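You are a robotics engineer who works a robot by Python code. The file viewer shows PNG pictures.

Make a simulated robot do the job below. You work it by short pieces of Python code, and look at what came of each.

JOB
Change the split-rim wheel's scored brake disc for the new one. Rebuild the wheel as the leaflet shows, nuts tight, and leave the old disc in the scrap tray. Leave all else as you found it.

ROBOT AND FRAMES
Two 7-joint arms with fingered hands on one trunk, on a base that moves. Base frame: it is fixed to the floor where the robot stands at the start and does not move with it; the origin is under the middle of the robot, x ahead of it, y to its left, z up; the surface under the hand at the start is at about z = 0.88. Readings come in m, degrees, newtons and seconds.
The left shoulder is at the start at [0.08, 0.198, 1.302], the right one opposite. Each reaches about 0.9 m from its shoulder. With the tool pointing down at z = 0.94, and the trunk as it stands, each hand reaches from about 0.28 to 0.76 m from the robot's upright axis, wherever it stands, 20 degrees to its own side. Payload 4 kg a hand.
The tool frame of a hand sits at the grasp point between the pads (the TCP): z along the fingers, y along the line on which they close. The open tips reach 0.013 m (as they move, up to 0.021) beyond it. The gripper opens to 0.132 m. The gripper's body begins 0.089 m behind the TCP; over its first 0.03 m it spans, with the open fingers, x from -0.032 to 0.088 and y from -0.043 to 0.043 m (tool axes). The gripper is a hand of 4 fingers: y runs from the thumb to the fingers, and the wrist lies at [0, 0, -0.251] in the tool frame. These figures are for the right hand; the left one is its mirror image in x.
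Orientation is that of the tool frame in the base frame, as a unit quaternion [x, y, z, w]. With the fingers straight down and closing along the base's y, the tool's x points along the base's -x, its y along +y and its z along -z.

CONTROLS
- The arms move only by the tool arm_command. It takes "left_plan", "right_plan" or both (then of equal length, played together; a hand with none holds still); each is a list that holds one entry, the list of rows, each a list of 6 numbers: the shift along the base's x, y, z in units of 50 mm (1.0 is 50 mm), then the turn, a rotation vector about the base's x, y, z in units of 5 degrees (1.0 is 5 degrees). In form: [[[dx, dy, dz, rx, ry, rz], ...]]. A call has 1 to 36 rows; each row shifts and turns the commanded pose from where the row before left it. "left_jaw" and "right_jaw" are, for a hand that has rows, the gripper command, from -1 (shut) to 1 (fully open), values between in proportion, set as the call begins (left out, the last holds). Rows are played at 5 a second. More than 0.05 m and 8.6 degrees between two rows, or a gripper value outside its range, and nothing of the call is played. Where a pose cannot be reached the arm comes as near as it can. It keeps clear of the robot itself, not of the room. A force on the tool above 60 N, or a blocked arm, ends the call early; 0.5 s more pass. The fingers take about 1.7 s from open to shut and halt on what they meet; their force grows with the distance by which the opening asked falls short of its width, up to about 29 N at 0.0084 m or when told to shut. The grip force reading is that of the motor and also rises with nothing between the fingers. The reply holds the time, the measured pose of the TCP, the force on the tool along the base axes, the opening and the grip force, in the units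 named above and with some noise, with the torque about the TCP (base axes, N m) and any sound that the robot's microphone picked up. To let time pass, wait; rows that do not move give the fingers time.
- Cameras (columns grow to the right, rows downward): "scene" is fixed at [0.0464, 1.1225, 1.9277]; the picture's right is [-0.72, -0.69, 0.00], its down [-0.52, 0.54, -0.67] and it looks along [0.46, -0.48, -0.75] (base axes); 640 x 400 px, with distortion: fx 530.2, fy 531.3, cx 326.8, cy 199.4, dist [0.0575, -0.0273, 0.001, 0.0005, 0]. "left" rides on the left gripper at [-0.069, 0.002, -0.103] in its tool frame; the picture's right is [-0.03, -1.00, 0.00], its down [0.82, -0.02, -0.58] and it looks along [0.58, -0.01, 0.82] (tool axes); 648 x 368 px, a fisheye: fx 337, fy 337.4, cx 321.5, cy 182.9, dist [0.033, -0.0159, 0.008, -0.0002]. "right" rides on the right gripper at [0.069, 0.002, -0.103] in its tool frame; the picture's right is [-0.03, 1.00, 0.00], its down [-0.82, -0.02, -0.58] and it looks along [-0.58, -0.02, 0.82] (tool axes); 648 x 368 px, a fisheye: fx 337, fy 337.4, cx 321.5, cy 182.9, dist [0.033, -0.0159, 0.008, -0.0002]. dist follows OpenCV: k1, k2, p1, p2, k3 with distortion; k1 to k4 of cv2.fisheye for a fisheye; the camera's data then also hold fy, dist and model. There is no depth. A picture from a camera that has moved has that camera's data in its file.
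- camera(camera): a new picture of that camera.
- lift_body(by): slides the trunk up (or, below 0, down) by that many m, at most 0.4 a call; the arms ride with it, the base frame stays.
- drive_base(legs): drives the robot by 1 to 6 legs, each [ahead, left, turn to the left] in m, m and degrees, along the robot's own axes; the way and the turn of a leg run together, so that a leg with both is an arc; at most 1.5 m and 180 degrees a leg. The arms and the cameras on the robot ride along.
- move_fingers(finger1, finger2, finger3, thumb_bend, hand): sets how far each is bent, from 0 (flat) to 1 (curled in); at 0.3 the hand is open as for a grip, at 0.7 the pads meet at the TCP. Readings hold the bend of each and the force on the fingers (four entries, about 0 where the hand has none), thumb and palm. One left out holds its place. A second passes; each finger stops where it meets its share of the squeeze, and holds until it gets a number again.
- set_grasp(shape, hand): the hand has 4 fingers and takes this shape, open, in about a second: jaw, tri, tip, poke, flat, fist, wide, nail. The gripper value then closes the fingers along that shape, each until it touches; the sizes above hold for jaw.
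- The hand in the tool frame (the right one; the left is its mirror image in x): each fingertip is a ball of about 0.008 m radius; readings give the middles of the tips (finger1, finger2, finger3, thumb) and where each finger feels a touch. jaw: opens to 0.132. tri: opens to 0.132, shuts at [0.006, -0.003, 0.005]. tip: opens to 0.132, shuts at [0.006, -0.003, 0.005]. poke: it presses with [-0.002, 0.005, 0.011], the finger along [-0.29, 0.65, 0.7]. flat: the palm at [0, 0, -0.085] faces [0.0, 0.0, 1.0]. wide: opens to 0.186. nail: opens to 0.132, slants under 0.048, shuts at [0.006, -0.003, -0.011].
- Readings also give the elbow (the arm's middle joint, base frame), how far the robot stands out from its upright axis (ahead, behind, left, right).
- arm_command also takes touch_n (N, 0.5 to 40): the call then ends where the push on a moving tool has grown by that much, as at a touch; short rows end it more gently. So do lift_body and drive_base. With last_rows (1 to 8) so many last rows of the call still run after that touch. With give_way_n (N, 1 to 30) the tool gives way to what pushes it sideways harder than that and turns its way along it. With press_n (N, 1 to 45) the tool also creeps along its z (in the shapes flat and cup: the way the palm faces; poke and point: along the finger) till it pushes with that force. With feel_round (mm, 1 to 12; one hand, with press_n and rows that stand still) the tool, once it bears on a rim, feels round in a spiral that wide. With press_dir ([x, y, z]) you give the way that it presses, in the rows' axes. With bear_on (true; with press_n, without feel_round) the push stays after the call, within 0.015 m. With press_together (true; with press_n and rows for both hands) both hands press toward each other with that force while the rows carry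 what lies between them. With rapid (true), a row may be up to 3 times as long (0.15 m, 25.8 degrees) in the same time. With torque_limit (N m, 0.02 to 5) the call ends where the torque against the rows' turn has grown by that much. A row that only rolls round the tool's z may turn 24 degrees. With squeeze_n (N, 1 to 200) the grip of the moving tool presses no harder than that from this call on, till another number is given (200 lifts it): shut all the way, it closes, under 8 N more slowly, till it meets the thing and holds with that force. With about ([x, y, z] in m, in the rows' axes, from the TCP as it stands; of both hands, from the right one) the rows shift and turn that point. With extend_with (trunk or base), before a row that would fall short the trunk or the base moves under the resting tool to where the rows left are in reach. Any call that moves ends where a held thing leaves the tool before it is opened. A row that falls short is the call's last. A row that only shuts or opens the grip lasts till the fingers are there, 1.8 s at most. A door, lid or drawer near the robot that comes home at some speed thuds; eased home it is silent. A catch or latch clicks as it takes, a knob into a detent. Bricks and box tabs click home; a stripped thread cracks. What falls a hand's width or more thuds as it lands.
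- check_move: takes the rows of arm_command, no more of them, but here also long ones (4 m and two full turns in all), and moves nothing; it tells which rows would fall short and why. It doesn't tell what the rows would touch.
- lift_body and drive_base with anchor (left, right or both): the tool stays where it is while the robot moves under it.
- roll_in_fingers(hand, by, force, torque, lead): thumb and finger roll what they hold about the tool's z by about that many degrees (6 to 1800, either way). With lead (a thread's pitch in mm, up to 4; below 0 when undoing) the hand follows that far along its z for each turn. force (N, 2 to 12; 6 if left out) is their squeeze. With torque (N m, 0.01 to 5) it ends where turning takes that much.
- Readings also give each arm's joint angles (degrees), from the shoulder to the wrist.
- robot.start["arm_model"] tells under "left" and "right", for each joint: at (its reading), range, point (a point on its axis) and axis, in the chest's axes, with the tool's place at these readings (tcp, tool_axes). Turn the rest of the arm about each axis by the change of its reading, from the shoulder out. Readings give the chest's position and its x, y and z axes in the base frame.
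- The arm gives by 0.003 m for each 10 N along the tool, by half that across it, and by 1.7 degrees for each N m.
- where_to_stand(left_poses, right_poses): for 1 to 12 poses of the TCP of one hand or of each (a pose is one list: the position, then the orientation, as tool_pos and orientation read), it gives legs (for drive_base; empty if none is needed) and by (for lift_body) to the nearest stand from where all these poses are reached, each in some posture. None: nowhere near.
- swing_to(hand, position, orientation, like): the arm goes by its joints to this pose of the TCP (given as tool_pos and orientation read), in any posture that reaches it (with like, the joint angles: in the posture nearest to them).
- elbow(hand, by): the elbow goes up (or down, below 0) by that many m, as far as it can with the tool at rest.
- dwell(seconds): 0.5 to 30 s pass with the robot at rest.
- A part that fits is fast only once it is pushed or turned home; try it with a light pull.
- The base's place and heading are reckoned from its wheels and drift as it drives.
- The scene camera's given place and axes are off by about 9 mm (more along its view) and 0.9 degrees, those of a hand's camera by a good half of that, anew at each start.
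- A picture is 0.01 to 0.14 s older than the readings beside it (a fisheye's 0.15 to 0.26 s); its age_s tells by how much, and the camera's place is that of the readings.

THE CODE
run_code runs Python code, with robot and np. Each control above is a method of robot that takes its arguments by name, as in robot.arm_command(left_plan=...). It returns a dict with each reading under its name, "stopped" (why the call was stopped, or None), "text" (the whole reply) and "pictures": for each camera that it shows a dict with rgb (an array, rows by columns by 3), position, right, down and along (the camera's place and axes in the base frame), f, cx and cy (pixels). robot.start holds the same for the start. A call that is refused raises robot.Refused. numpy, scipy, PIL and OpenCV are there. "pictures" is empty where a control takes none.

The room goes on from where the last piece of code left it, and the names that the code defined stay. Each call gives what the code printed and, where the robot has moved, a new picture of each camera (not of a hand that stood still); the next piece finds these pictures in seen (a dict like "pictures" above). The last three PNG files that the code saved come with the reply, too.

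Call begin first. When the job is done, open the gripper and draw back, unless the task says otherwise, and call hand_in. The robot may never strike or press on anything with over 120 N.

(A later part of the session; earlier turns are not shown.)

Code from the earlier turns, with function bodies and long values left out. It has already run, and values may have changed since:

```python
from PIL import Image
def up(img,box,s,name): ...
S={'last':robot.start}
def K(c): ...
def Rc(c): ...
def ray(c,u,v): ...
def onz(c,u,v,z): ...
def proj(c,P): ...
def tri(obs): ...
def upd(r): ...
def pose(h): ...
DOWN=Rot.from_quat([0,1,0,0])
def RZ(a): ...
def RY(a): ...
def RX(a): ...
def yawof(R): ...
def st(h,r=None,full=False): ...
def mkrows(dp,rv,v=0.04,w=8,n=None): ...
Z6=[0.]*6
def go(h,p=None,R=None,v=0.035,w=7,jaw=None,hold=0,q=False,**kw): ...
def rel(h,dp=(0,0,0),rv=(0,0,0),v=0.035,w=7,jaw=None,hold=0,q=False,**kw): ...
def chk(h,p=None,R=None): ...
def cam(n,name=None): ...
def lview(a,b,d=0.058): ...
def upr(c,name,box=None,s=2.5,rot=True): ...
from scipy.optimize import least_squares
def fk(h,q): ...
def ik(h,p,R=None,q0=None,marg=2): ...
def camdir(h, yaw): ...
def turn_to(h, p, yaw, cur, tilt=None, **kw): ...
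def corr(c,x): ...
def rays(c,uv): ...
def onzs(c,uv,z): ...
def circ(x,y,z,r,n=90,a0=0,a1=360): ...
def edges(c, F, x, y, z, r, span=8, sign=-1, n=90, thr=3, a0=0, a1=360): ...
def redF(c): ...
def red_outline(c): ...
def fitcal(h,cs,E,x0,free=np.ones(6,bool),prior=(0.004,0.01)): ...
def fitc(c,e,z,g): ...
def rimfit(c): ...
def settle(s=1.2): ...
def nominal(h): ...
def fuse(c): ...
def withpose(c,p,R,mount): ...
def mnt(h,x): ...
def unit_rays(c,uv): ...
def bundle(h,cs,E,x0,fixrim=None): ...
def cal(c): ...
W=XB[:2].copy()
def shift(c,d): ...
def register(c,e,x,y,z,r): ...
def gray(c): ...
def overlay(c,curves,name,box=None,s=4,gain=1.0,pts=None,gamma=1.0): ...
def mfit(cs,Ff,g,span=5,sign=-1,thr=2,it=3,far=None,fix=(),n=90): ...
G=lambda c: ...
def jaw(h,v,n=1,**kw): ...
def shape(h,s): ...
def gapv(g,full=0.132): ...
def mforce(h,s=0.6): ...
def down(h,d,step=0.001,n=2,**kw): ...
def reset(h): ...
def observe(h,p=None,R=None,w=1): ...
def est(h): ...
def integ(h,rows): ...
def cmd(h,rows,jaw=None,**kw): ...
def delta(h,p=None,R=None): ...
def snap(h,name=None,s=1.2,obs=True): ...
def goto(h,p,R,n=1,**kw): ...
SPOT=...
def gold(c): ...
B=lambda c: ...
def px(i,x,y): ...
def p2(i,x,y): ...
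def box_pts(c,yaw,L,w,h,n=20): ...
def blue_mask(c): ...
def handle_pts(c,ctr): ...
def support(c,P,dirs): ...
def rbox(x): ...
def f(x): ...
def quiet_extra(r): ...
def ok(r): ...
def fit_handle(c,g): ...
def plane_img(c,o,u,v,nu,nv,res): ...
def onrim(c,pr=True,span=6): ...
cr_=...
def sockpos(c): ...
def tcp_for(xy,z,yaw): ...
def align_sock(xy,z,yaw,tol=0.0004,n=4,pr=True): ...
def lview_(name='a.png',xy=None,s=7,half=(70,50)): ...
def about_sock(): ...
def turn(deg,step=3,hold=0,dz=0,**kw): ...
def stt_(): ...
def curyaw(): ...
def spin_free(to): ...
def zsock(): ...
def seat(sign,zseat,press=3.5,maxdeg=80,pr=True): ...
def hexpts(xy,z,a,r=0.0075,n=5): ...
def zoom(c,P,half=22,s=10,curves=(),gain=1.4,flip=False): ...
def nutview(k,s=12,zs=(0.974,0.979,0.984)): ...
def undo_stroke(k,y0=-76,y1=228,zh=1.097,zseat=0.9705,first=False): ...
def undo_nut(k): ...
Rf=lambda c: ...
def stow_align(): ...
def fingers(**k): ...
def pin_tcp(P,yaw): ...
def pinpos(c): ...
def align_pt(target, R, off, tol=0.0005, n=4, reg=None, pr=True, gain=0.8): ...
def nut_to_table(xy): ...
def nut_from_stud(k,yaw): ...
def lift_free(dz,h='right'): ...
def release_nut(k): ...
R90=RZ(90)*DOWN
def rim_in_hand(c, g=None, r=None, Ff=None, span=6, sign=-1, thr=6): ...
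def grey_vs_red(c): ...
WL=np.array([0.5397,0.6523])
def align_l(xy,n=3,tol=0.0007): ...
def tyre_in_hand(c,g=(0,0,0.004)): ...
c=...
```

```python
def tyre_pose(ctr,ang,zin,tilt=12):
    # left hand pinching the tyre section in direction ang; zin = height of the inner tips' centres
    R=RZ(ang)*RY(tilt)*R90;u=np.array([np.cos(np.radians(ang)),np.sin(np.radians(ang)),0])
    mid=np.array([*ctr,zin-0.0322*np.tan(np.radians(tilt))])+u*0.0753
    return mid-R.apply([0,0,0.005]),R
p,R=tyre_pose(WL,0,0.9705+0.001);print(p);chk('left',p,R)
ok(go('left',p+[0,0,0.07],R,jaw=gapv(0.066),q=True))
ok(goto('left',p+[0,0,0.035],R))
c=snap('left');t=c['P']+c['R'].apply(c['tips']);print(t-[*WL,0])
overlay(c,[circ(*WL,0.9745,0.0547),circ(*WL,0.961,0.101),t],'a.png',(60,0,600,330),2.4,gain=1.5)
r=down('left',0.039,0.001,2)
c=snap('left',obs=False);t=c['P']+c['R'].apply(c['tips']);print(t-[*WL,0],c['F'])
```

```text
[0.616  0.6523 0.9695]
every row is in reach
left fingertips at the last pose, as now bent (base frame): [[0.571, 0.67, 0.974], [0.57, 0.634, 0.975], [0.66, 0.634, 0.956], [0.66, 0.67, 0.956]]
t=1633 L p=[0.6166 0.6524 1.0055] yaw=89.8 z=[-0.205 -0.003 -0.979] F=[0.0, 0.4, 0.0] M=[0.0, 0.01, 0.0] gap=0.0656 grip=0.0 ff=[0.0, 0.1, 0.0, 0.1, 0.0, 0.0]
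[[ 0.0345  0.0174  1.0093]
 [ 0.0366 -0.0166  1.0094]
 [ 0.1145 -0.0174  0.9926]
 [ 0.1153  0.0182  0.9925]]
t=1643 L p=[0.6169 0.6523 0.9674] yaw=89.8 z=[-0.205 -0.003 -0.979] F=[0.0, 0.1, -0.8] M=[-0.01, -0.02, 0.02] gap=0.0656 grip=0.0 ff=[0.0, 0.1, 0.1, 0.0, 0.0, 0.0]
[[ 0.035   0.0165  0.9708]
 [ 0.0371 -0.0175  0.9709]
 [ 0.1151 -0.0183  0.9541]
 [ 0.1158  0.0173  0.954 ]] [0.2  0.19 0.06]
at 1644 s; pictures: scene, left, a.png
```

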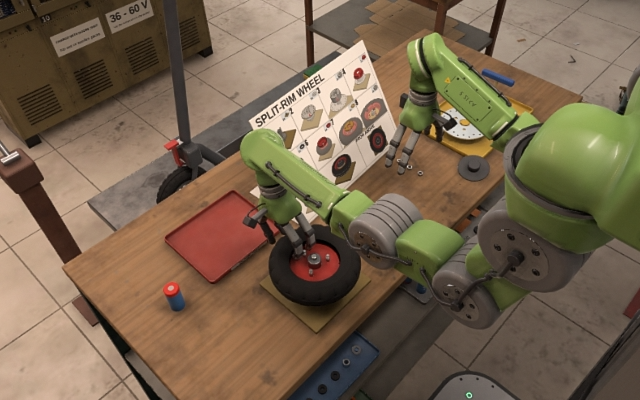

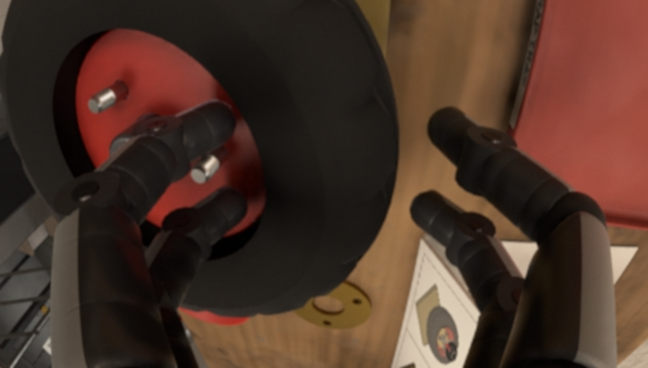

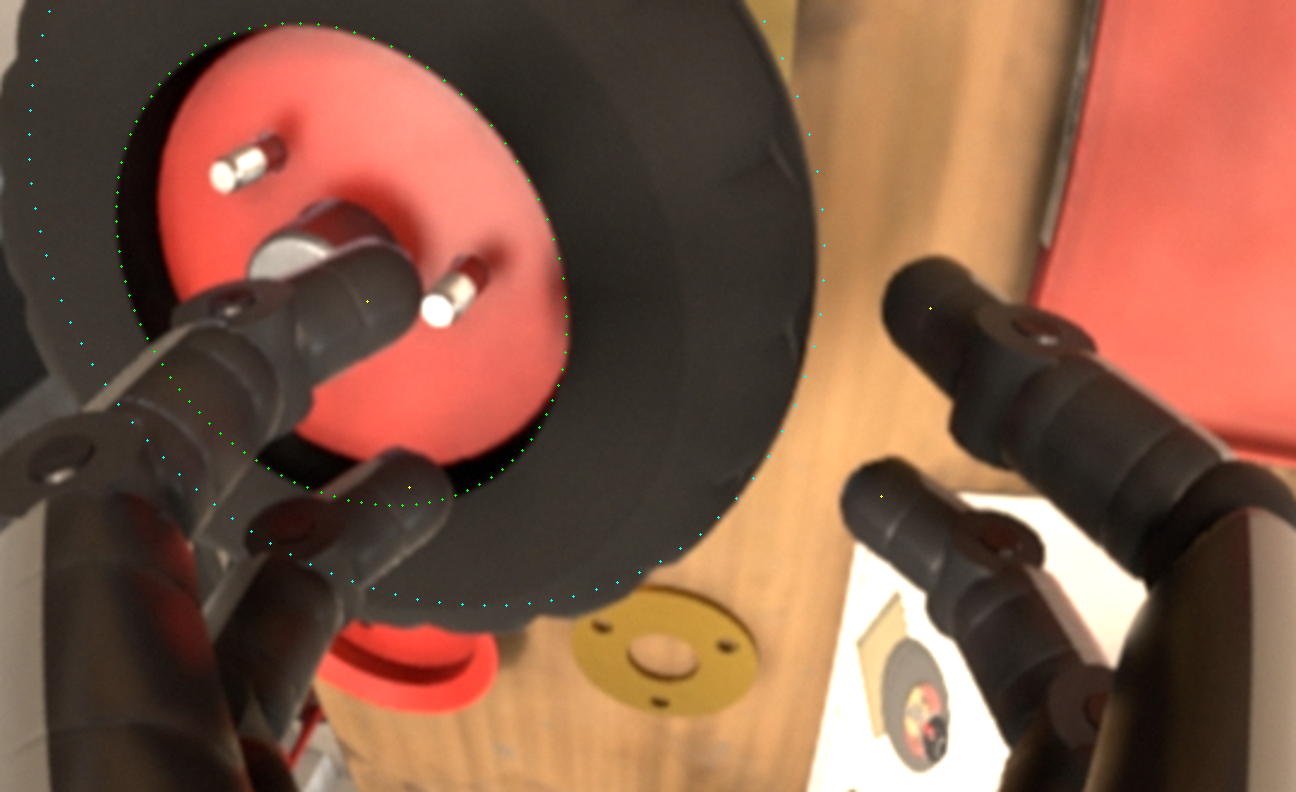

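```python
ok(rel('left',(-0.0008,0,0.0005),q=True))
r=cmd('left',[Z6]*8,jaw=-1,squeeze_n=200);st('left',full=True);print(r['left_mean force'],r.get('left_touch'))
def tyre_fit(c,ctr,z):
    # bore top edge as a circle with free tilt, base axes
    e=np.vstack([edges(c,G(c),*ctr,z,0.0547,span=7,sign=1,thr=1.2,n=120),edges(c,redF(c),*ctr,z,0.0547,span=7,sign=-1,thr=6,n=120)])
    return e
ims=[]
for dz in [0.004,0.004,0.004,0]:
    r=rel('left',(0,0,dz),v=0.001,hold=6);print(r.get('left_mean force'),r.get('left_touch'))
    c=snap('left',s=0.8,obs=False)
    if r['stopped']: break
RRO=RX(25)*R90
ok(go('right',[0.54,0.40,1.02],R90,q=True));ok(go('right',[0.54,0.44,0.98],RX(38)*R90,q=True))
cr_=snap('right');upr(cr_,'a.png',(130,40,520,340),3.3)
```

```text
t=1647 L p=[0.6166 0.6523 0.9679] yaw=89.9 z=[-0.203  0.    -0.979] F=[-1.2, -0.7, 2.0] M=[0.0, -0.06, -0.02] gap=0.0429 grip=28.5 ff=[28.5, 28.4, 24.0, 0.1, 25.8, 0.0] q=[-0.4, 16.4, 50.1, 27.5, 130.8, 133.6, -48.5] elb=[0.3595, 0.6541, 1.2296] tips=[[-0.0176, 0.0296, 0.0046], [0.018, 0.0298, 0.0043], [0.0177, -0.0273, 0.0041], [-0.0184, -0.0274, 0.0034]] bend=[0.57, 0.57, 0.59, 0.57]
[-0.87, -0.15, 1.26] [[-0.0201, 0.0255, 0.0047], [0.0199, 0.0258, 0.0048], [0.019, -0.0229, 0.005], [-0.0183, -0.0231, 0.0047]]
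t=1650 L p=[0.6174 0.6521 0.9691] yaw=89.8 z=[-0.193 -0.001 -0.981] F=[-0.8, 0.7, -6.2] M=[0.04, -0.44, 0.0] gap=0.0426 grip=29.3 ff=[26.9, 26.7, 24.8, 0.1, 27.1, 0.0]
[-0.47, -0.17, -6.03] [[-0.0202, 0.0264, 0.0034], [0.0208, 0.0252, 0.0039], [0.0175, -0.0233, 0.0052], [-0.0186, -0.0234, 0.0045]]
t=1652 L p=[0.6161 0.6535 0.9722] yaw=89.8 z=[-0.191  0.    -0.982] F=[0.1, 0.3, -6.7] M=[-0.01, -0.48, 0.02] gap=0.0425 grip=28.3 ff=[27.4, 27.2, 25.5, 0.0, 28.3, 0.0]
[0.11, 0.3, -6.09] [[-0.0197, 0.0264, 0.0044], [0.0203, 0.0254, 0.0038], [0.0177, -0.0235, 0.0046], [-0.017, -0.0228, 0.0051]]
t=1656 L p=[0.6163 0.652  0.976 ] yaw=89.8 z=[-0.191  0.    -0.982] F=[1.4, 0.3, -5.1] M=[0.02, -0.52, -0.02] gap=0.0426 grip=29.0 ff=[27.6, 27.3, 25.7, 0.1, 27.6, 0.0]
[0.03, 0.28, -6.15] [[-0.02, 0.0262, 0.0041], [0.0196, 0.0248, 0.0033], [0.0177, -0.0234, 0.0051], [-0.0179, -0.0227, 0.0054]]
t=1658 L p=[0.6163 0.652  0.976 ] yaw=89.8 z=[-0.191  0.    -0.982] F=[0.8, 0.6, -5.2] M=[-0.03, -0.47, 0.0] gap=0.0425 grip=28.5 ff=[27.0, 27.3, 26.5, 0.1, 27.1, 0.1]
[-0.08, 0.0, -6.25] [[-0.0198, 0.0245, 0.004], [0.0204, 0.025, 0.0042], [0.0179, -0.023, 0.0051], [-0.0163, -0.0224, 0.0043]]
   > right hand out of reach, approached as far as the arm can: row 6 (row 6: joint 5 at its end (1 is at the shoulder); short by 0.009 m and 6.0 degrees)
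Traceback (most recent call last):
  File "code78", line 14, in <module>
    ok(go('right',[0.54,0.40,1.02],R90,q=True));ok(go('right',[0.54,0.44,0.98],RX(38)*R90,q=True))
                                                ~~^^^^^^^^^^^^^^^^^^^^^^^^^^^^^^^^^^^^^^^^^^^^^^^^
  File "code30", line 9, in ok
    if r['stopped'] or 'out of reach' in r['text']: raise RuntimeError('unexpected: '+str(r['stopped']))
                                                    ^^^^^^^^^^^^^^^^^^^^^^^^^^^^^^^^^^^^^^^^^^^^^^^^^^^^
RuntimeError: unexpected: None
at 1664 s; pictures: scene, right, left
```

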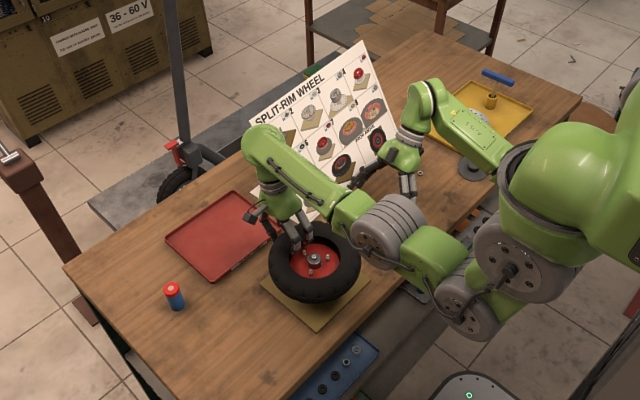

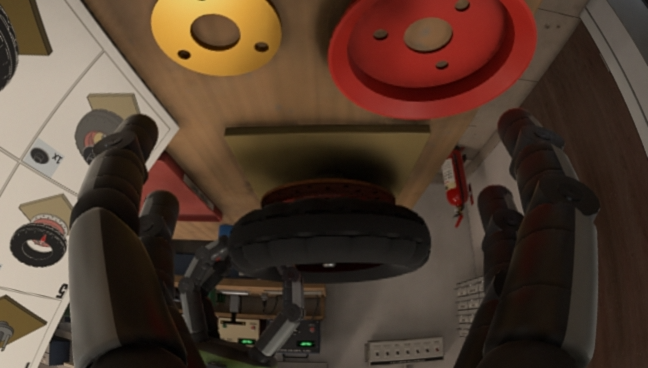

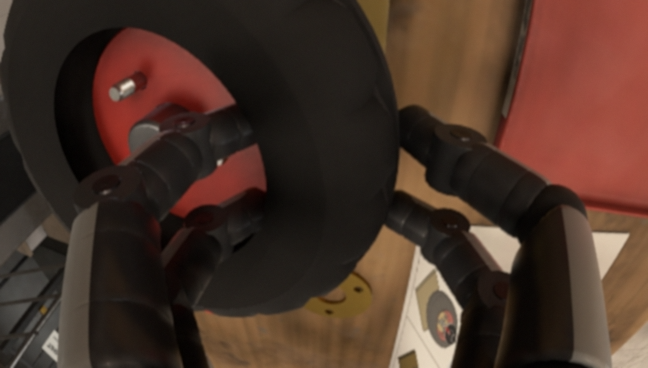

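```python
ok(rel('left',(0,0,0.02),v=0.0015,hold=2));print(S['last'].get('left_mean force'))
if not -7.2<S['last']['left_mean force'][2]<-5: raise RuntimeError('load changed')
ok(rel('left',(0,0,0.042),v=0.003,hold=2));print(S['last'].get('left_mean force'),S['last'].get('left_touch'))
if not -7.2<S['last']['left_mean force'][2]<-5: raise RuntimeError('load changed')
cr_=snap('right',s=0.6);upr(cr_,'a.png',(130,60,520,360),3.3)
TYREH=est('left')
```

```text
t=1669 L p=[0.615  0.6508 0.9974] yaw=90.1 z=[-0.204  0.001 -0.979] F=[0.2, 0.0, -6.2] M=[0.01, -0.45, 0.0] gap=0.0427 grip=29.0 ff=[27.3, 27.7, 26.7, 0.0, 27.1, 0.0]
[-0.06, 0.03, -6.1]
t=1672 L p=[0.6153 0.6522 1.0415] yaw=90.1 z=[-0.204  0.001 -0.979] F=[-0.3, 0.9, -6.6] M=[-0.03, -0.48, -0.02] gap=0.0425 grip=28.9 ff=[28.1, 28.0, 27.3, 0.0, 27.0, 0.0]
[-0.06, 0.33, -6.06] [[-0.0195, 0.0254, 0.0033], [0.0193, 0.0248, 0.0037], [0.0186, -0.0236, 0.0048], [-0.0183, -0.023, 0.0048]]
at 1673 s; pictures: scene, left, a.png
```

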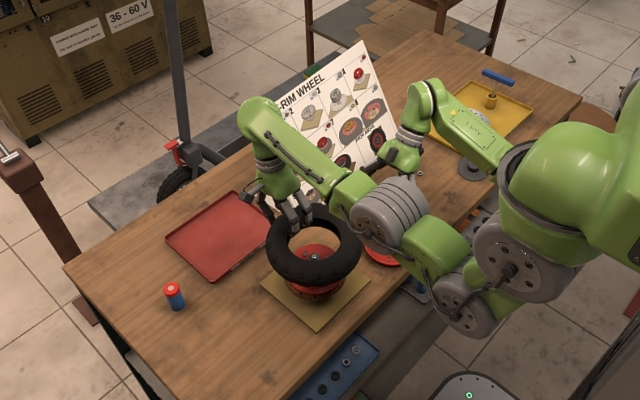

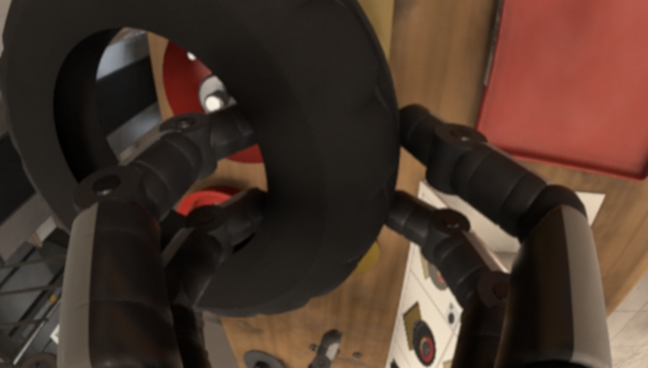

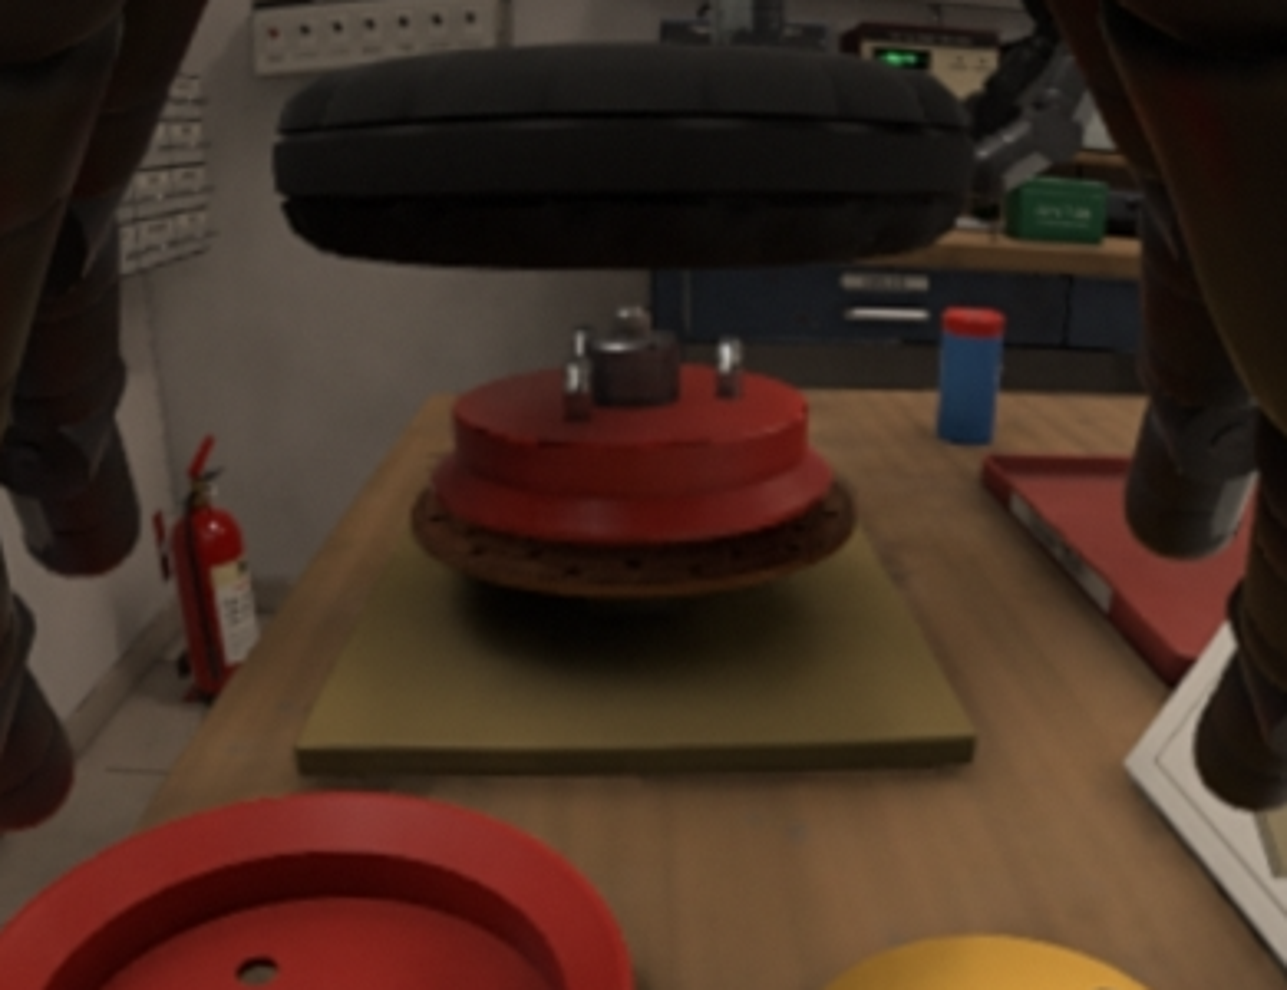

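```python
SPOT['tyre']=np.array([0.53,0.885])
p,R=tyre_pose(SPOT['tyre'],0,1.04);chk('left',p,R);ok(go('left',p,R,v=0.01,q=True))
ctr=np.r_[SPOT['tyre'],p[2]]
for a in (30,60):
    p,R=tyre_pose(SPOT['tyre'],a,1.04);ok(go('left',p,R,v=0.01,w=3,q=True))
p,R=tyre_pose(SPOT['tyre'],60,0.932);chk('left',p,R);ok(go('left',p,R,v=0.006))
r=down('left',0.025,0.0007,5)
print(mforce('left'));st('left')
```

```text
every row is in reach
left fingertips at the last pose, as now bent (base frame): [[0.577, 0.902, 1.039], [0.577, 0.866, 1.039], [0.633, 0.866, 1.028], [0.633, 0.902, 1.028]]
every row is in reach
left fingertips at the last pose, as now bent (base frame): [[0.538, 0.934, 0.931], [0.57, 0.916, 0.932], [0.598, 0.965, 0.921], [0.566, 0.982, 0.919]]
t=1689 L p=[0.5703 0.9506 0.9304] yaw=150.2 z=[-0.099 -0.178 -0.979] F=[-1.2, 0.6, -5.9] M=[0.36, -0.22, -0.01] gap=0.0425 grip=28.9 ff=[28.0, 29.0, 27.4, 0.1, 27.1, 0.0]
   > stopped in row 28 (left hand): the force on the tool changed by as much as was asked; the commanded pose now lies on the row's line, as far along as the tool got
t=1695 L p=[0.5675 0.9505 0.913 ] yaw=150.1 z=[-0.1   -0.183 -0.978] F=[0.1, -0.1, -3.9] M=[0.4, -0.18, 0.0] gap=0.0425 grip=28.9 ff=[28.4, 29.2, 27.5, 0.1, 26.5, 0.0] STOP=stopped in row 28 (left hand): the force on the tool changed by as much as was asked; the commanded pose now lies on the row's line, as far along as the tool got
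[-1.03 -0.05 -3.7 ]
t=1696 L p=[0.5675 0.9505 0.913 ] yaw=150.1 z=[-0.1   -0.183 -0.978] F=[-1.2, 0.1, -3.7] M=[0.44, -0.19, 0.01] gap=0.0425 grip=29.0 ff=[28.4, 29.2, 27.4, 0.0, 26.4, 0.0]
at 1696 s; pictures: scene, left
```

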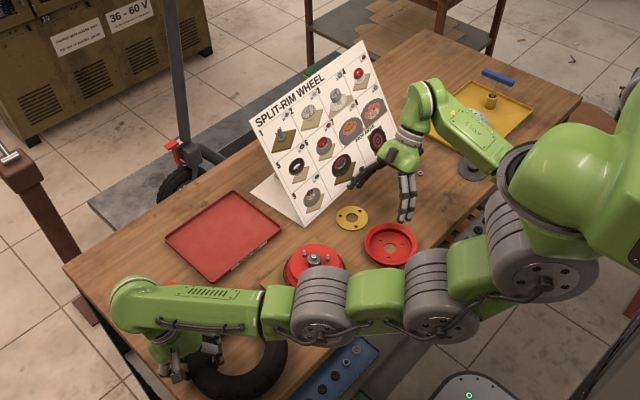

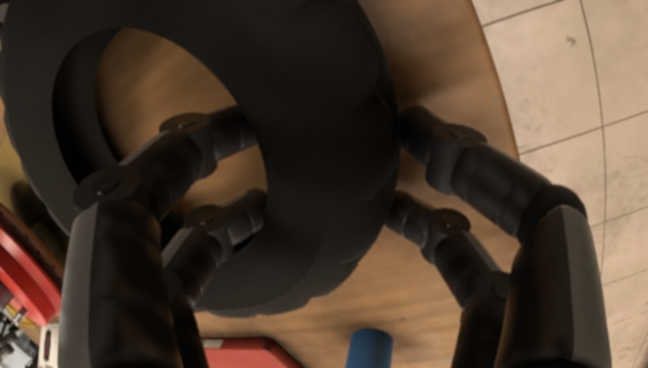

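```python
ok(rel('left',(0,0,-0.001),v=0.0005,hold=2));print(S['last']['left_mean force'])
r=cmd('left',[Z6]*5,jaw=gapv(0.066));st('left');TYRE_REL=pose('left')
lift_free(0.05,'left');c=snap('left','tyredown')
ok(rel('left',(0,0,0.08),q=True))
ok(go('left',[0.545,0.84,1.04],R90,jaw=1,q=True))
ok(go('left',[0.545,0.81,1.0],RX(-30)*R90))
reset('right');ok(go('right',[0.54,0.44,1.04],R90,q=True))
LV=[]
for yaw,off,z in [(90,0.02,1.03),(0,0.02,1.03),(-60,0.02,1.03),(0,0.06,1.02),(90,0.06,1.02)]:
    d=camdir('right',yaw);ok(go('right',[*(W+d*off),z],RZ(yaw)*DOWN,q=True));LV.append(snap('right'))
ims=[overlay(LV[i],[circ(*W,0.960,0.054),circ(*W,0.9365,0.062),circ(*W,0.925,0.07)],None,(160,0,490,260),2.8,gain=1.6) for i in (0,1,3,4)]
Image.fromarray(np.vstack([np.hstack(ims[:2]),np.hstack(ims[2:])])).save('a.png')
```

```text
t=1697 L p=[0.5675 0.9505 0.9129] yaw=150.1 z=[-0.1   -0.183 -0.978] F=[-1.5, -0.6, -2.4] M=[0.37, -0.18, 0.02] gap=0.0425 grip=28.9 ff=[28.4, 29.3, 27.4, 0.0, 26.5, 0.0]
[-1.22, -0.03, -2.37]
t=1700 L p=[0.5672 0.9501 0.9132] yaw=150.1 z=[-0.103 -0.184 -0.977] F=[0.2, 1.3, -0.7] M=[-0.01, -0.04, 0.03] gap=0.0663 grip=0.1 ff=[0.1, 0.1, 0.0, 0.0, 0.0, 0.0]
t=1710 L p=[0.5438 0.8103 1.0007] yaw=89.7 z=[-0.007 -0.507 -0.862] F=[0.3, 0.7, -0.4] M=[0.0, -0.01, 0.02] gap=0.1319 grip=0.2 ff=[0.0, 0.0, 0.0, 0.0, 0.1, 0.0]
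at 1730 s; pictures: scene, right, left, a.png
```

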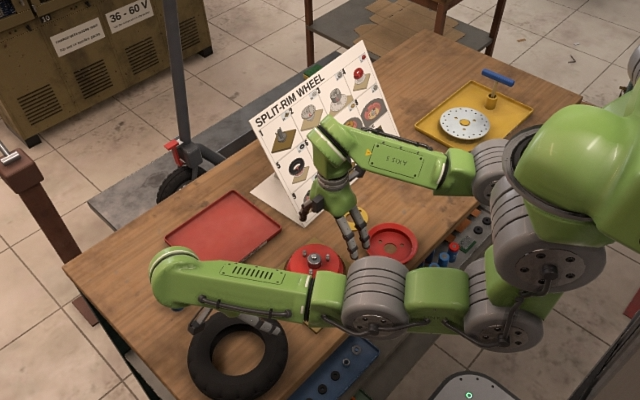

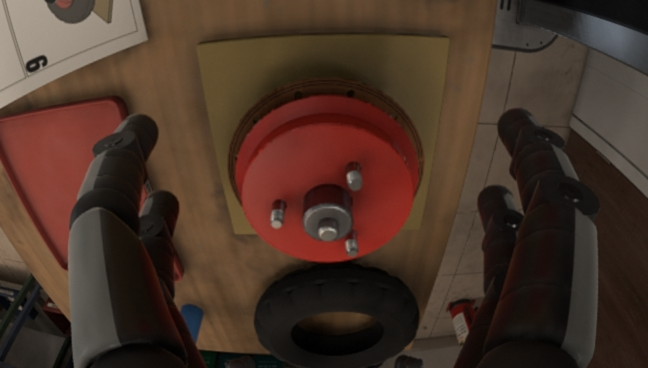

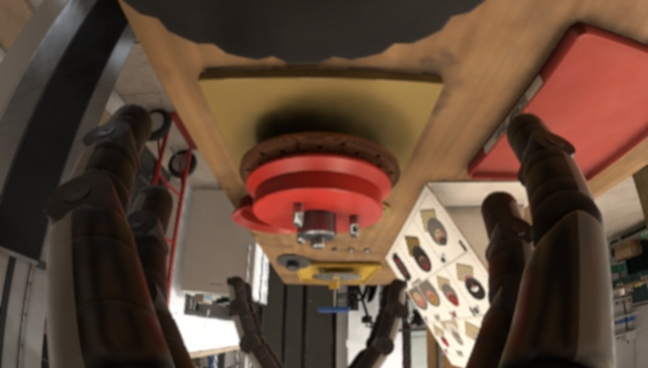

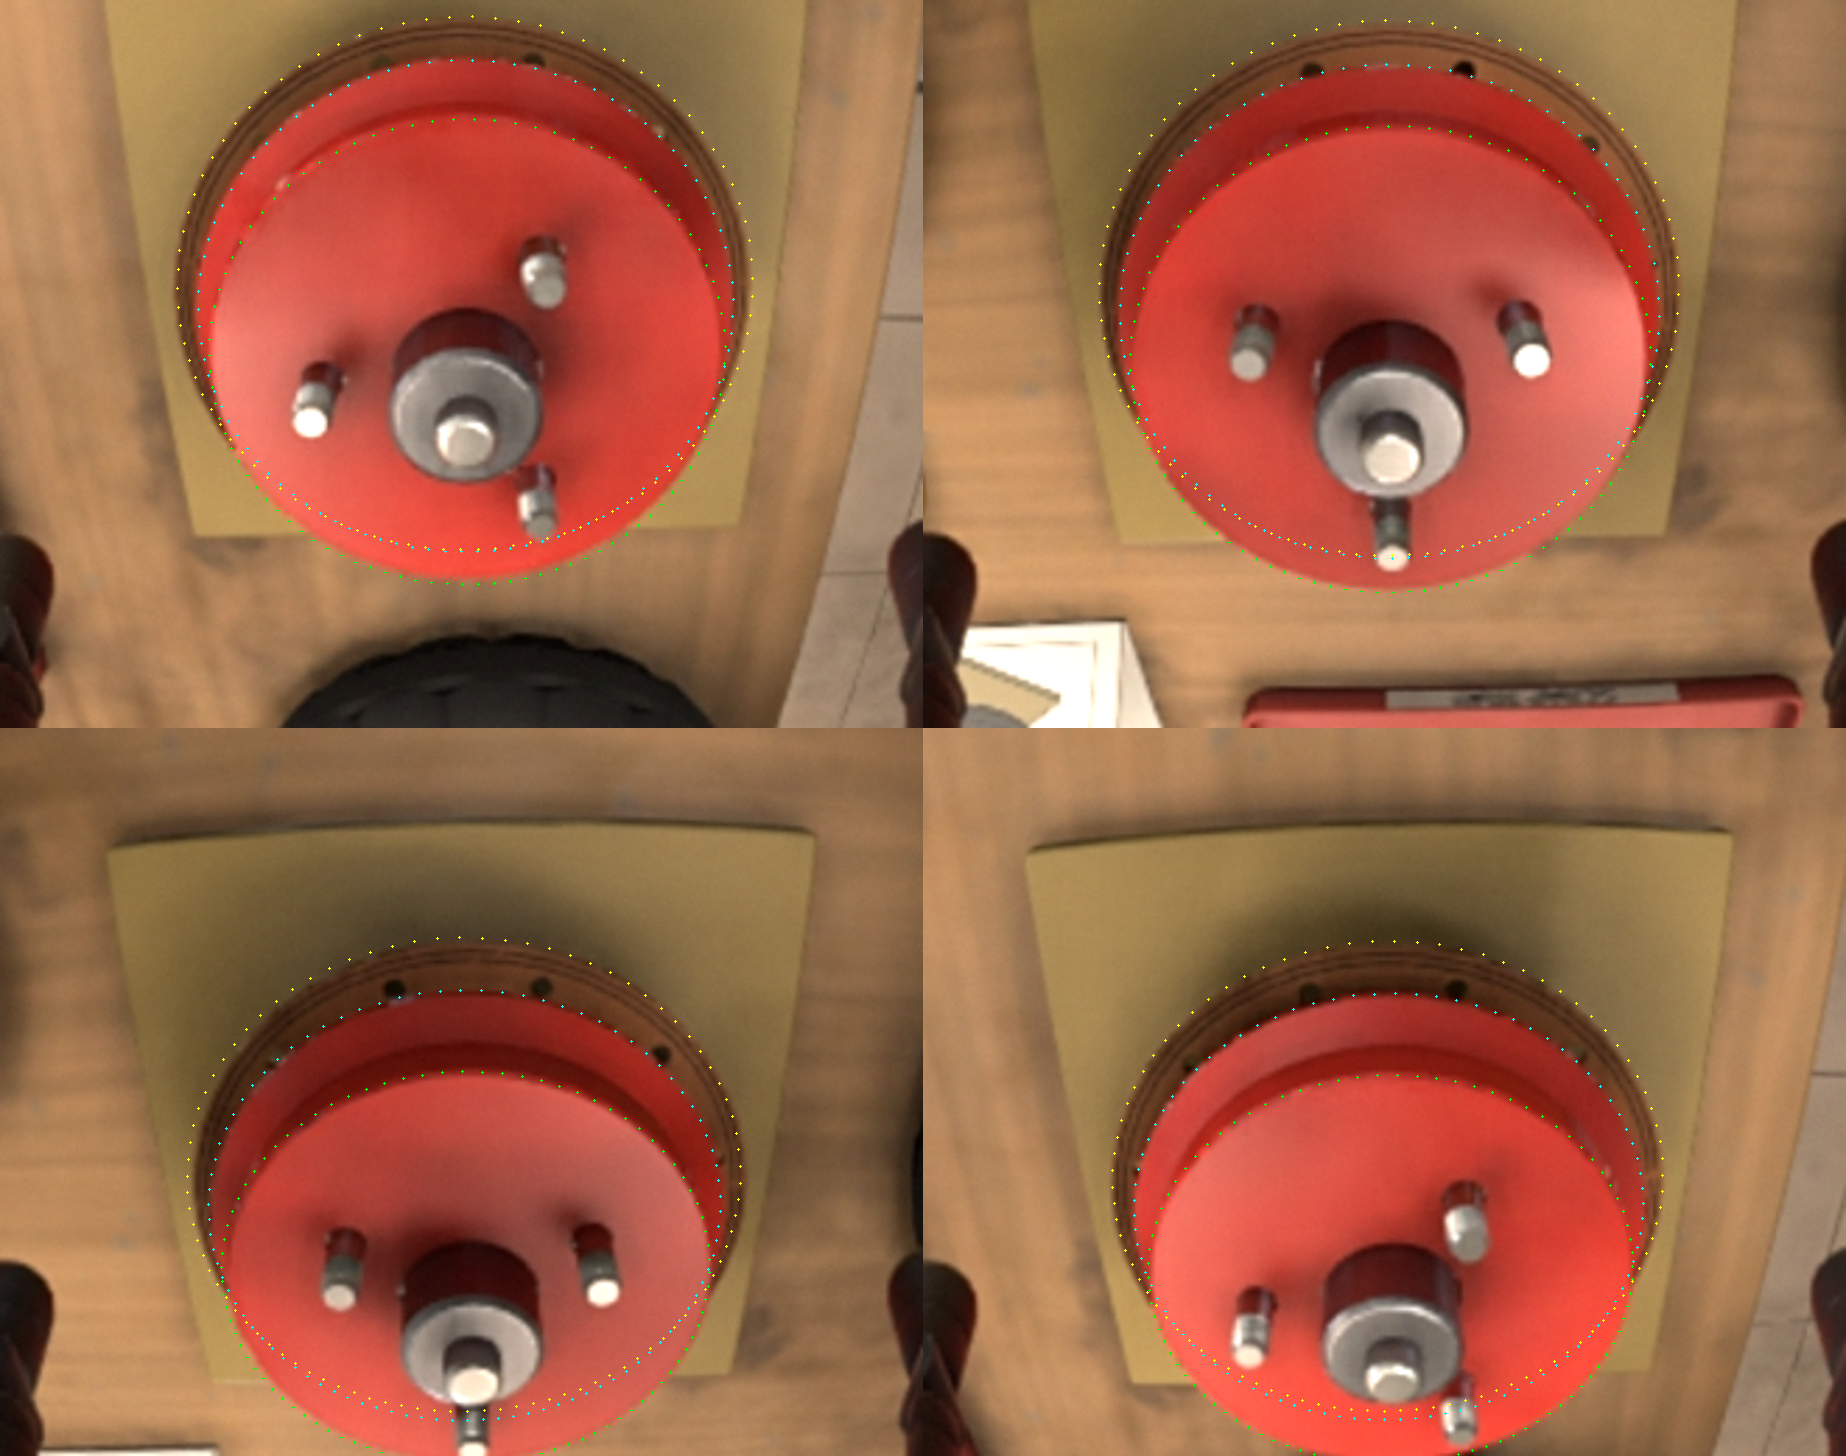

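```python
def redness(c): a=c['rgb'].astype(float);return a[...,0]-1.6*a[...,1]+60
top=mfit(LV,redness,[*W,0.960,0.054],span=4,far=(-70,70),thr=5);print('lower rim top',top)
def rustF(c): a=c['rgb'].astype(float);return a[...,1]
od=mfit(LV,rustF,[*W,0.925,0.069],span=4,sign=1,far=(100,260),thr=2);print('old disc',od)
ident=lambda c:c
ok(go('right',[*W,1.0],R90,jaw=gapv(0.122),q=True))
ok(go('right',[*W,0.975],R90,v=0.005,q=True))
c,e=align_pt([*W,0.975],R90,[0,0,0],reg=ident,tol=0.0008,n=3,gain=0.6)
r=down('right',c['P'][2]-0.959,0.0015,2)
r=cmd('right',[Z6]*8,jaw=-1,squeeze_n=18);st('right',full=True);print(r['right_mean force'],r.get('right_touch'))
c=snap('right','rimLgrip',obs=False);print(c['P'],c['F'])
for dz in [0.004,0.008,0.012]:
    r=rel('right',(0,0,dz),v=0.001,hold=4);print(r.get('right_mean force'))
    if r['stopped'] or r['right_mean force'][2]<-5: break
```

```text
lower rim top (array([0.5409, 0.6529, 0.96  , 0.0528]), 0.274, 446)
old disc (array([0.5415, 0.6532, 0.9279, 0.0694]), 0.207, 415)
  err [-0.05  0.47  0.36] rot [0.13 0.16 0.2 ]
t=1737 R p=[0.5401 0.6512 0.9604] yaw=89.8 z=[ 0.003 -0.003 -1.   ] F=[-0.3, 0.0, 0.0] M=[0.0, 0.0, 0.01] gap=0.1213 grip=0.0 ff=[0.0, 0.0, 0.1, 0.0, 0.0, 0.1]
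t=1740 R p=[0.5402 0.6512 0.9602] yaw=89.8 z=[ 0.003 -0.003 -1.   ] F=[-0.7, 0.8, -0.7] M=[-0.03, -0.01, -0.03] gap=0.0964 grip=18.0 ff=[15.7, 15.7, 15.4, 0.0, 15.1, 0.0] q=[-44.6, 31.9, 21.7, 43.5, 139.1, 119.5, 3.6] elb=[0.3157, 0.4351, 1.2121] tips=[[0.0186, 0.0546, 0.0058], [-0.0177, 0.0565, 0.0058], [-0.0177, -0.0574, 0.0059], [0.0193, -0.0565, 0.006]] bend=[0.41, 0.41, 0.41, 0.41]
[-0.27, -0.05, -0.08] [[0.0166, 0.0511, 0.0055], [-0.017, 0.0508, 0.0049], [-0.0168, -0.0517, 0.0063], [0.0171, -0.0523, 0.0038]]
[0.5408 0.6511 0.9607] [ 0.1   0.15 -0.03]
t=1743 R p=[0.5403 0.6518 0.9627] yaw=89.8 z=[ 0.003 -0.003 -1.   ] F=[0.3, 0.1, -0.8] M=[-0.01, -0.01, -0.02] gap=0.0963 grip=17.8 ff=[15.7, 15.7, 15.5, 0.0, 15.2, 0.0]
[0.07, 0.15, -1.6]
t=1745 R p=[0.5395 0.6529 0.9721] yaw=89.8 z=[ 0.003 -0.003 -1.   ] F=[-0.7, -0.4, -1.9] M=[0.02, 0.03, 0.01] gap=0.0963 grip=18.1 ff=[16.1, 15.7, 16.0, 0.0, 15.4, 0.0]
[-0.25, -0.4, -1.4]
t=1749 R p=[0.5386 0.653  0.9837] yaw=89.8 z=[ 0.003 -0.003 -1.   ] F=[0.7, 0.5, -0.7] M=[0.0, 0.03, 0.03] gap=0.0963 grip=18.2 ff=[15.6, 15.6, 16.3, 0.1, 15.4, 0.0]
[0.04, -0.03, -1.17]
at 1749 s; pictures: scene, right
```

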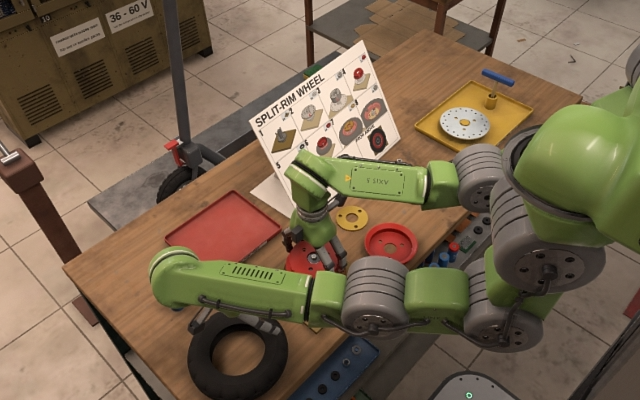

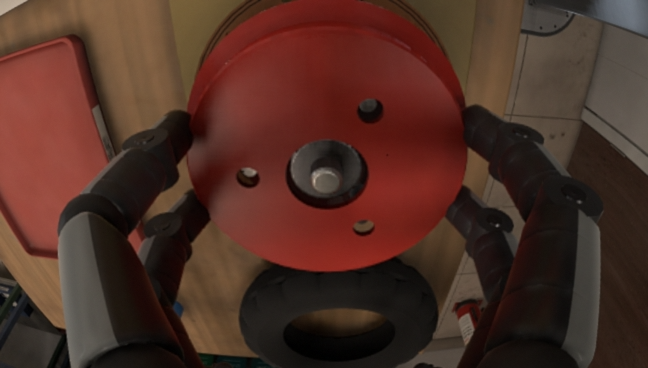

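```python
ok(rel('right',(0,0,0.04),v=0.004,q=True));c=snap('right','rimLheld',s=0.8)
ok(go('right',[0.49,0.42,1.02],R90,v=0.015,q=True))
ok(go('right',[*SPOT['rimL'],0.97],R90,v=0.012,q=True))
ok(go('right',[*SPOT['rimL'],0.918],R90,v=0.006,q=True))
r=down('right',0.022,0.0007,2.5)
c=snap('right',obs=False);print(c['P'],c['F']);RIML_REL=c['P']
if c['P'][2]>0.909: raise RuntimeError('high')
r=cmd('right',[Z6]*4,jaw=gapv(0.118));lift_free(0.03);ok(rel('right',(0,0,0.02),q=True));c=snap('right','rimLdown')
ok(rel('right',(0,0,0.08),jaw=1,q=True))
SV=[]
for yaw,off,z in [(90,0.02,1.025),(0,0.02,1.025),(0,0.06,1.02),(90,0.06,1.02)]:
    d=camdir('right',yaw);ok(go('right',[*(W+d*off),z],RZ(yaw)*DOWN,q=True));SV.append(snap('right'))
ims=[overlay(SV[i],[circ(*W,0.957,0.038),circ(*W,0.928,0.0694)],None,(160,0,490,260),2.8,gain=1.6) for i in range(4)]
Image.fromarray(np.vstack([np.hstack(ims[:2]),np.hstack(ims[2:])])).save('a.png')
```

```text
> stopped in row 22 (right hand): the force on the tool changed by as much as was asked; the commanded pose now lies on the row's line, as far along as the tool got
t=1766 R p=[0.4767 0.2904 0.9047] yaw=89.8 z=[ 0.003 -0.003 -1.   ] F=[-0.8, 0.3, -0.7] M=[-0.04, -0.01, 0.03] gap=0.0965 grip=17.3 ff=[16.0, 16.0, 16.8, 0.1, 15.4, 0.0] STOP=stopped in row 22 (right hand): the force on the tool changed by as much as was asked; the commanded pose now lies on the row's line, as far along as the tool got
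[0.4771 0.2907 0.9042] [ 0.13  0.05 -1.24]
at 1791 s; pictures: scene, right, a.png
```

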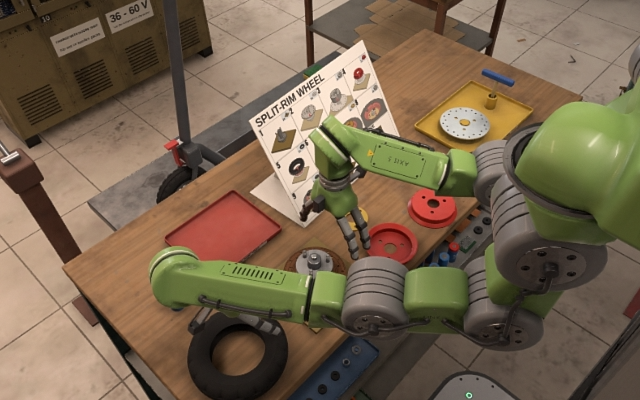

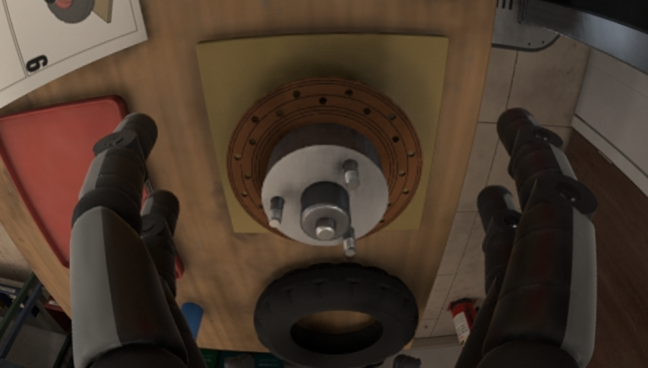

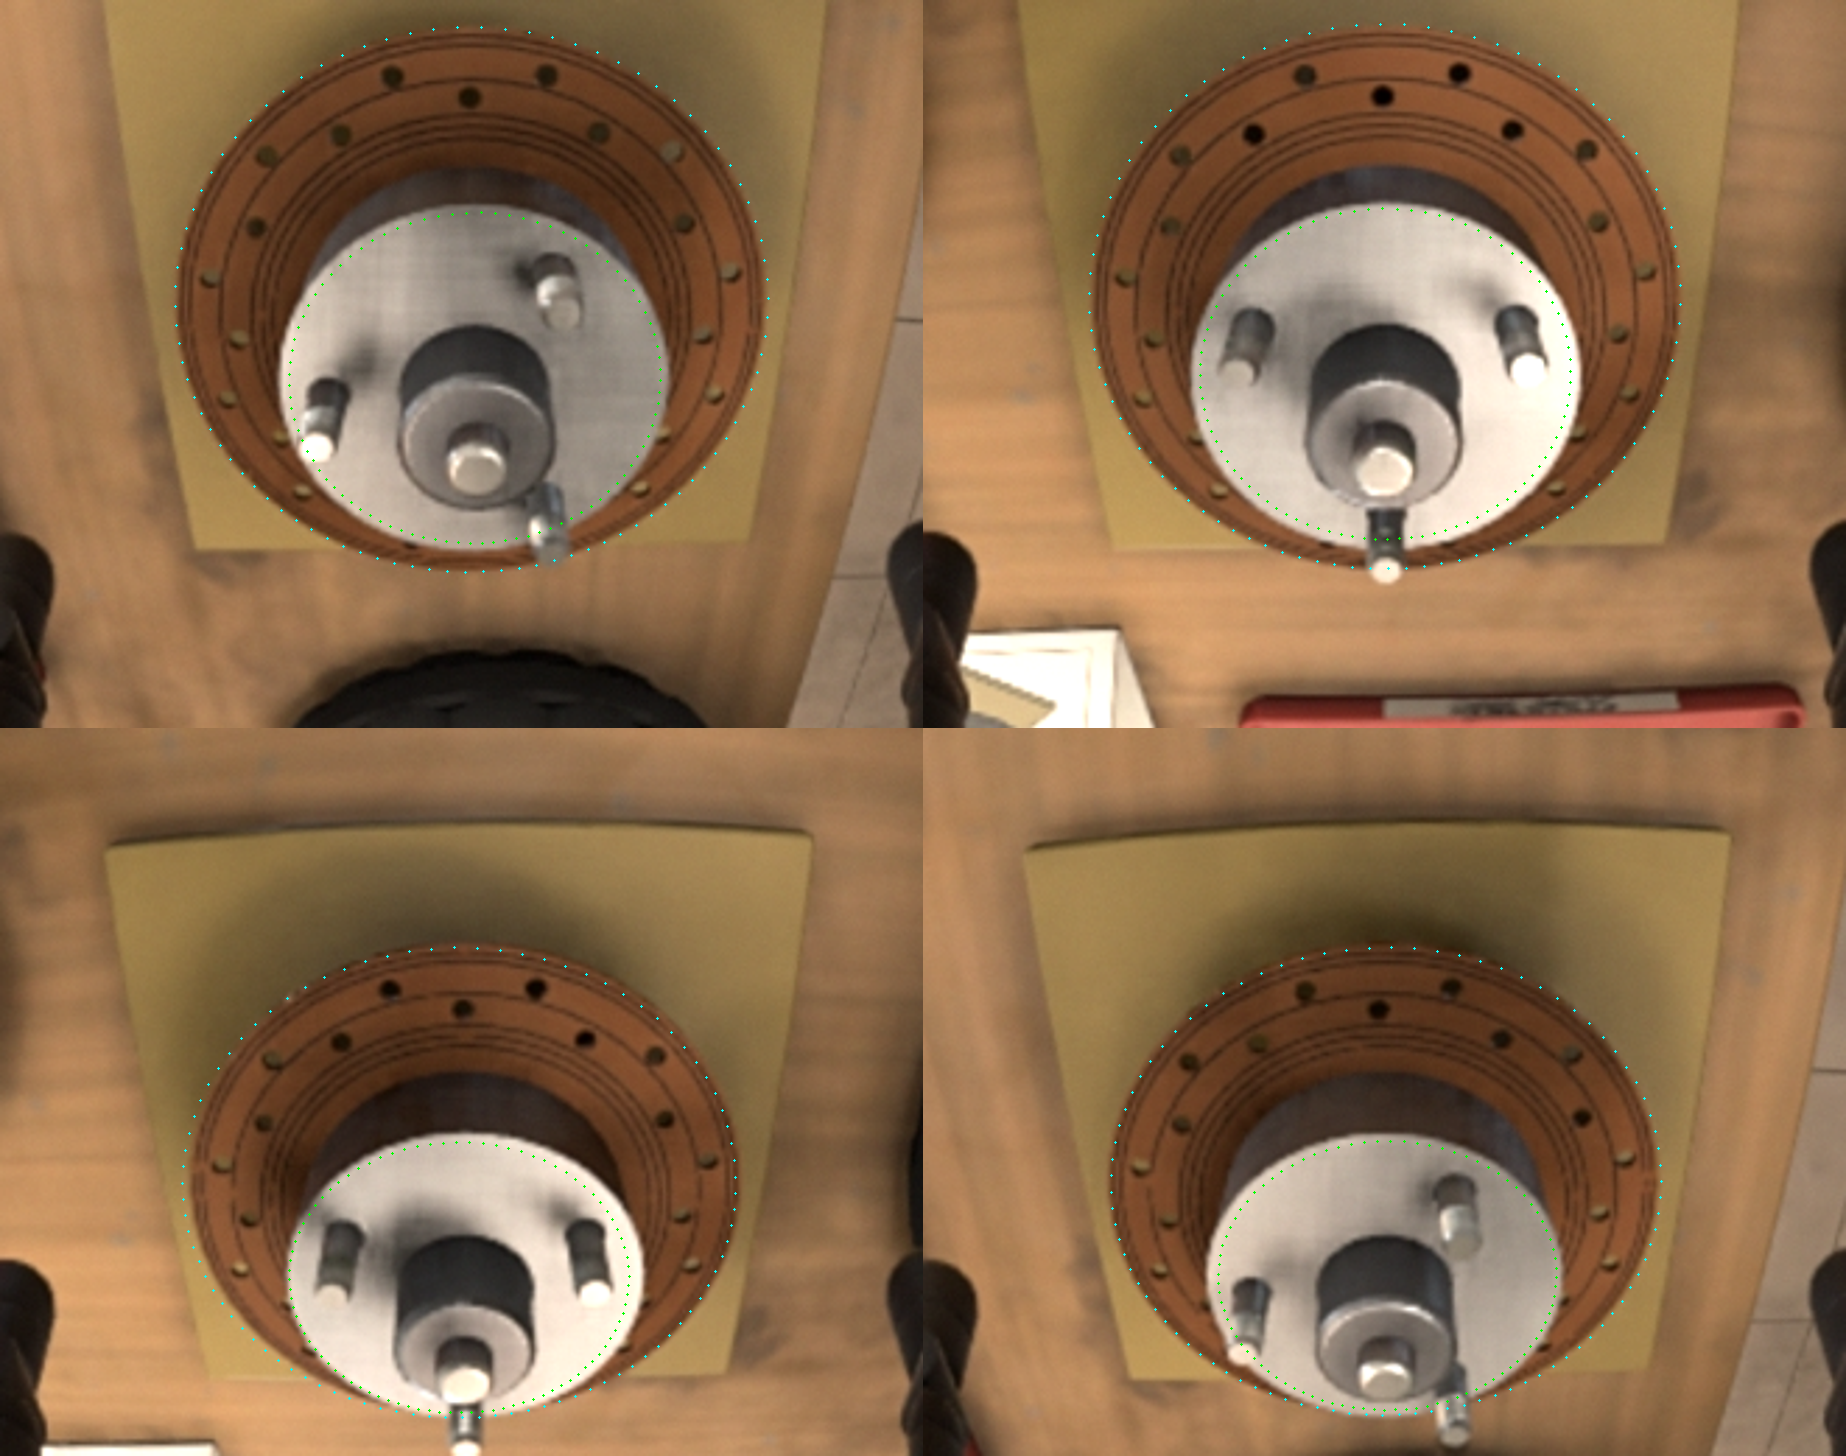

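```python
sp=mfit(SV,B,[*W,0.957,0.040],span=4,thr=5);print('spacer top',sp)
ok(go('right',[*W,1.0],R90,jaw=gapv(0.092),q=True))
ok(go('right',[*W,0.972],R90,v=0.005,q=True))
def onspacer(c):
    e=edges(c,B(c),*W,sp[0][2],sp[0][3],span=5,thr=6);c2,t,m=register(c,e,*W,sp[0][2],sp[0][3]);return c2
c,e=align_pt([*W,0.972],R90,[0,0,0],reg=onspacer,tol=0.0006,n=3,gain=0.7)
r=down('right',c['P'][2]-0.952,0.0015,2)
r=cmd('right',[Z6]*8,jaw=-1,squeeze_n=18);st('right',full=True);print(r['right_mean force'],r.get('right_touch'))
c=snap('right','spgrip',obs=False);print(c['P'],c['F'])
for dz in [0.004,0.012,0.018,0.018]:
    r=rel('right',(0,0,dz),v=0.0012,hold=4);print(r.get('right_mean force'))
    if r['stopped'] or r['right_mean force'][2]<-9: break
```

```text
spacer top (array([0.541 , 0.6527, 0.9573, 0.0399]), 0.212, 326)
  err [-0.24 -0.37 -0.05] rot [-0.16 -0.04  0.23]
t=1798 R p=[0.5398 0.6515 0.9523] yaw=89.8 z=[-0.003  0.003 -1.   ] F=[0.2, 0.0, -0.9] M=[-0.01, 0.0, 0.0] gap=0.0883 grip=0.0 ff=[0.0, 0.1, 0.1, 0.0, 0.0, 0.0]
t=1801 R p=[0.5399 0.6515 0.9519] yaw=89.8 z=[ 0.     0.003 -1.   ] F=[-0.1, 0.0, -0.1] M=[0.01, 0.0, 0.02] gap=0.0651 grip=17.8 ff=[15.7, 16.1, 15.6, 0.0, 15.7, 0.1] q=[-44.5, 32.8, 18.9, 43.8, 140.9, 117.0, 4.8] elb=[0.3143, 0.4348, 1.2104] tips=[[0.0183, 0.0404, 0.005], [-0.0183, 0.0402, 0.005], [-0.0186, -0.0421, 0.0048], [0.0193, -0.0404, 0.005]] bend=[0.51, 0.51, 0.5, 0.5]
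[0.09, -0.03, 0.04] [[0.0172, 0.0354, 0.0052], [-0.0173, 0.0355, 0.0048], [-0.0169, -0.0374, 0.0047], [0.017, -0.0368, 0.0055]]
[0.5401 0.652  0.952 ] [ 0.5  -0.1   0.12]
t=1804 R p=[0.5399 0.6524 0.9554] yaw=89.8 z=[-0.003  0.003 -1.   ] F=[0.2, -1.1, -1.9] M=[-0.01, -0.03, 0.02] gap=0.0651 grip=18.2 ff=[15.8, 16.1, 15.4, 0.0, 15.8, 0.0]
[-0.2, -0.23, -3.2]
t=1807 R p=[0.5405 0.6529 0.9668] yaw=89.8 z=[-0.003  0.003 -1.   ] F=[-0.4, 0.4, -2.9] M=[0.0, -0.01, 0.02] gap=0.065 grip=17.9 ff=[15.9, 16.5, 15.6, 0.0, 16.1, 0.1]
[0.05, -0.03, -3.29]
t=1811 R p=[0.5399 0.6519 0.9854] yaw=89.8 z=[-0.003  0.003 -1.   ] F=[-0.3, -0.5, -3.7] M=[-0.02, 0.0, -0.02] gap=0.065 grip=17.9 ff=[16.4, 16.9, 16.5, 0.1, 16.7, 0.0]
[0.02, -0.26, -2.95]
t=1816 R p=[0.5391 0.6525 1.0043] yaw=89.8 z=[-0.003  0.003 -1.   ] F=[0.0, 0.1, -3.7] M=[-0.03, 0.03, 0.03] gap=0.065 grip=18.1 ff=[16.6, 17.0, 16.7, 0.0, 16.9, 0.0]
[0.1, 0.12, -3.33]
at 1816 s; pictures: scene, right
```

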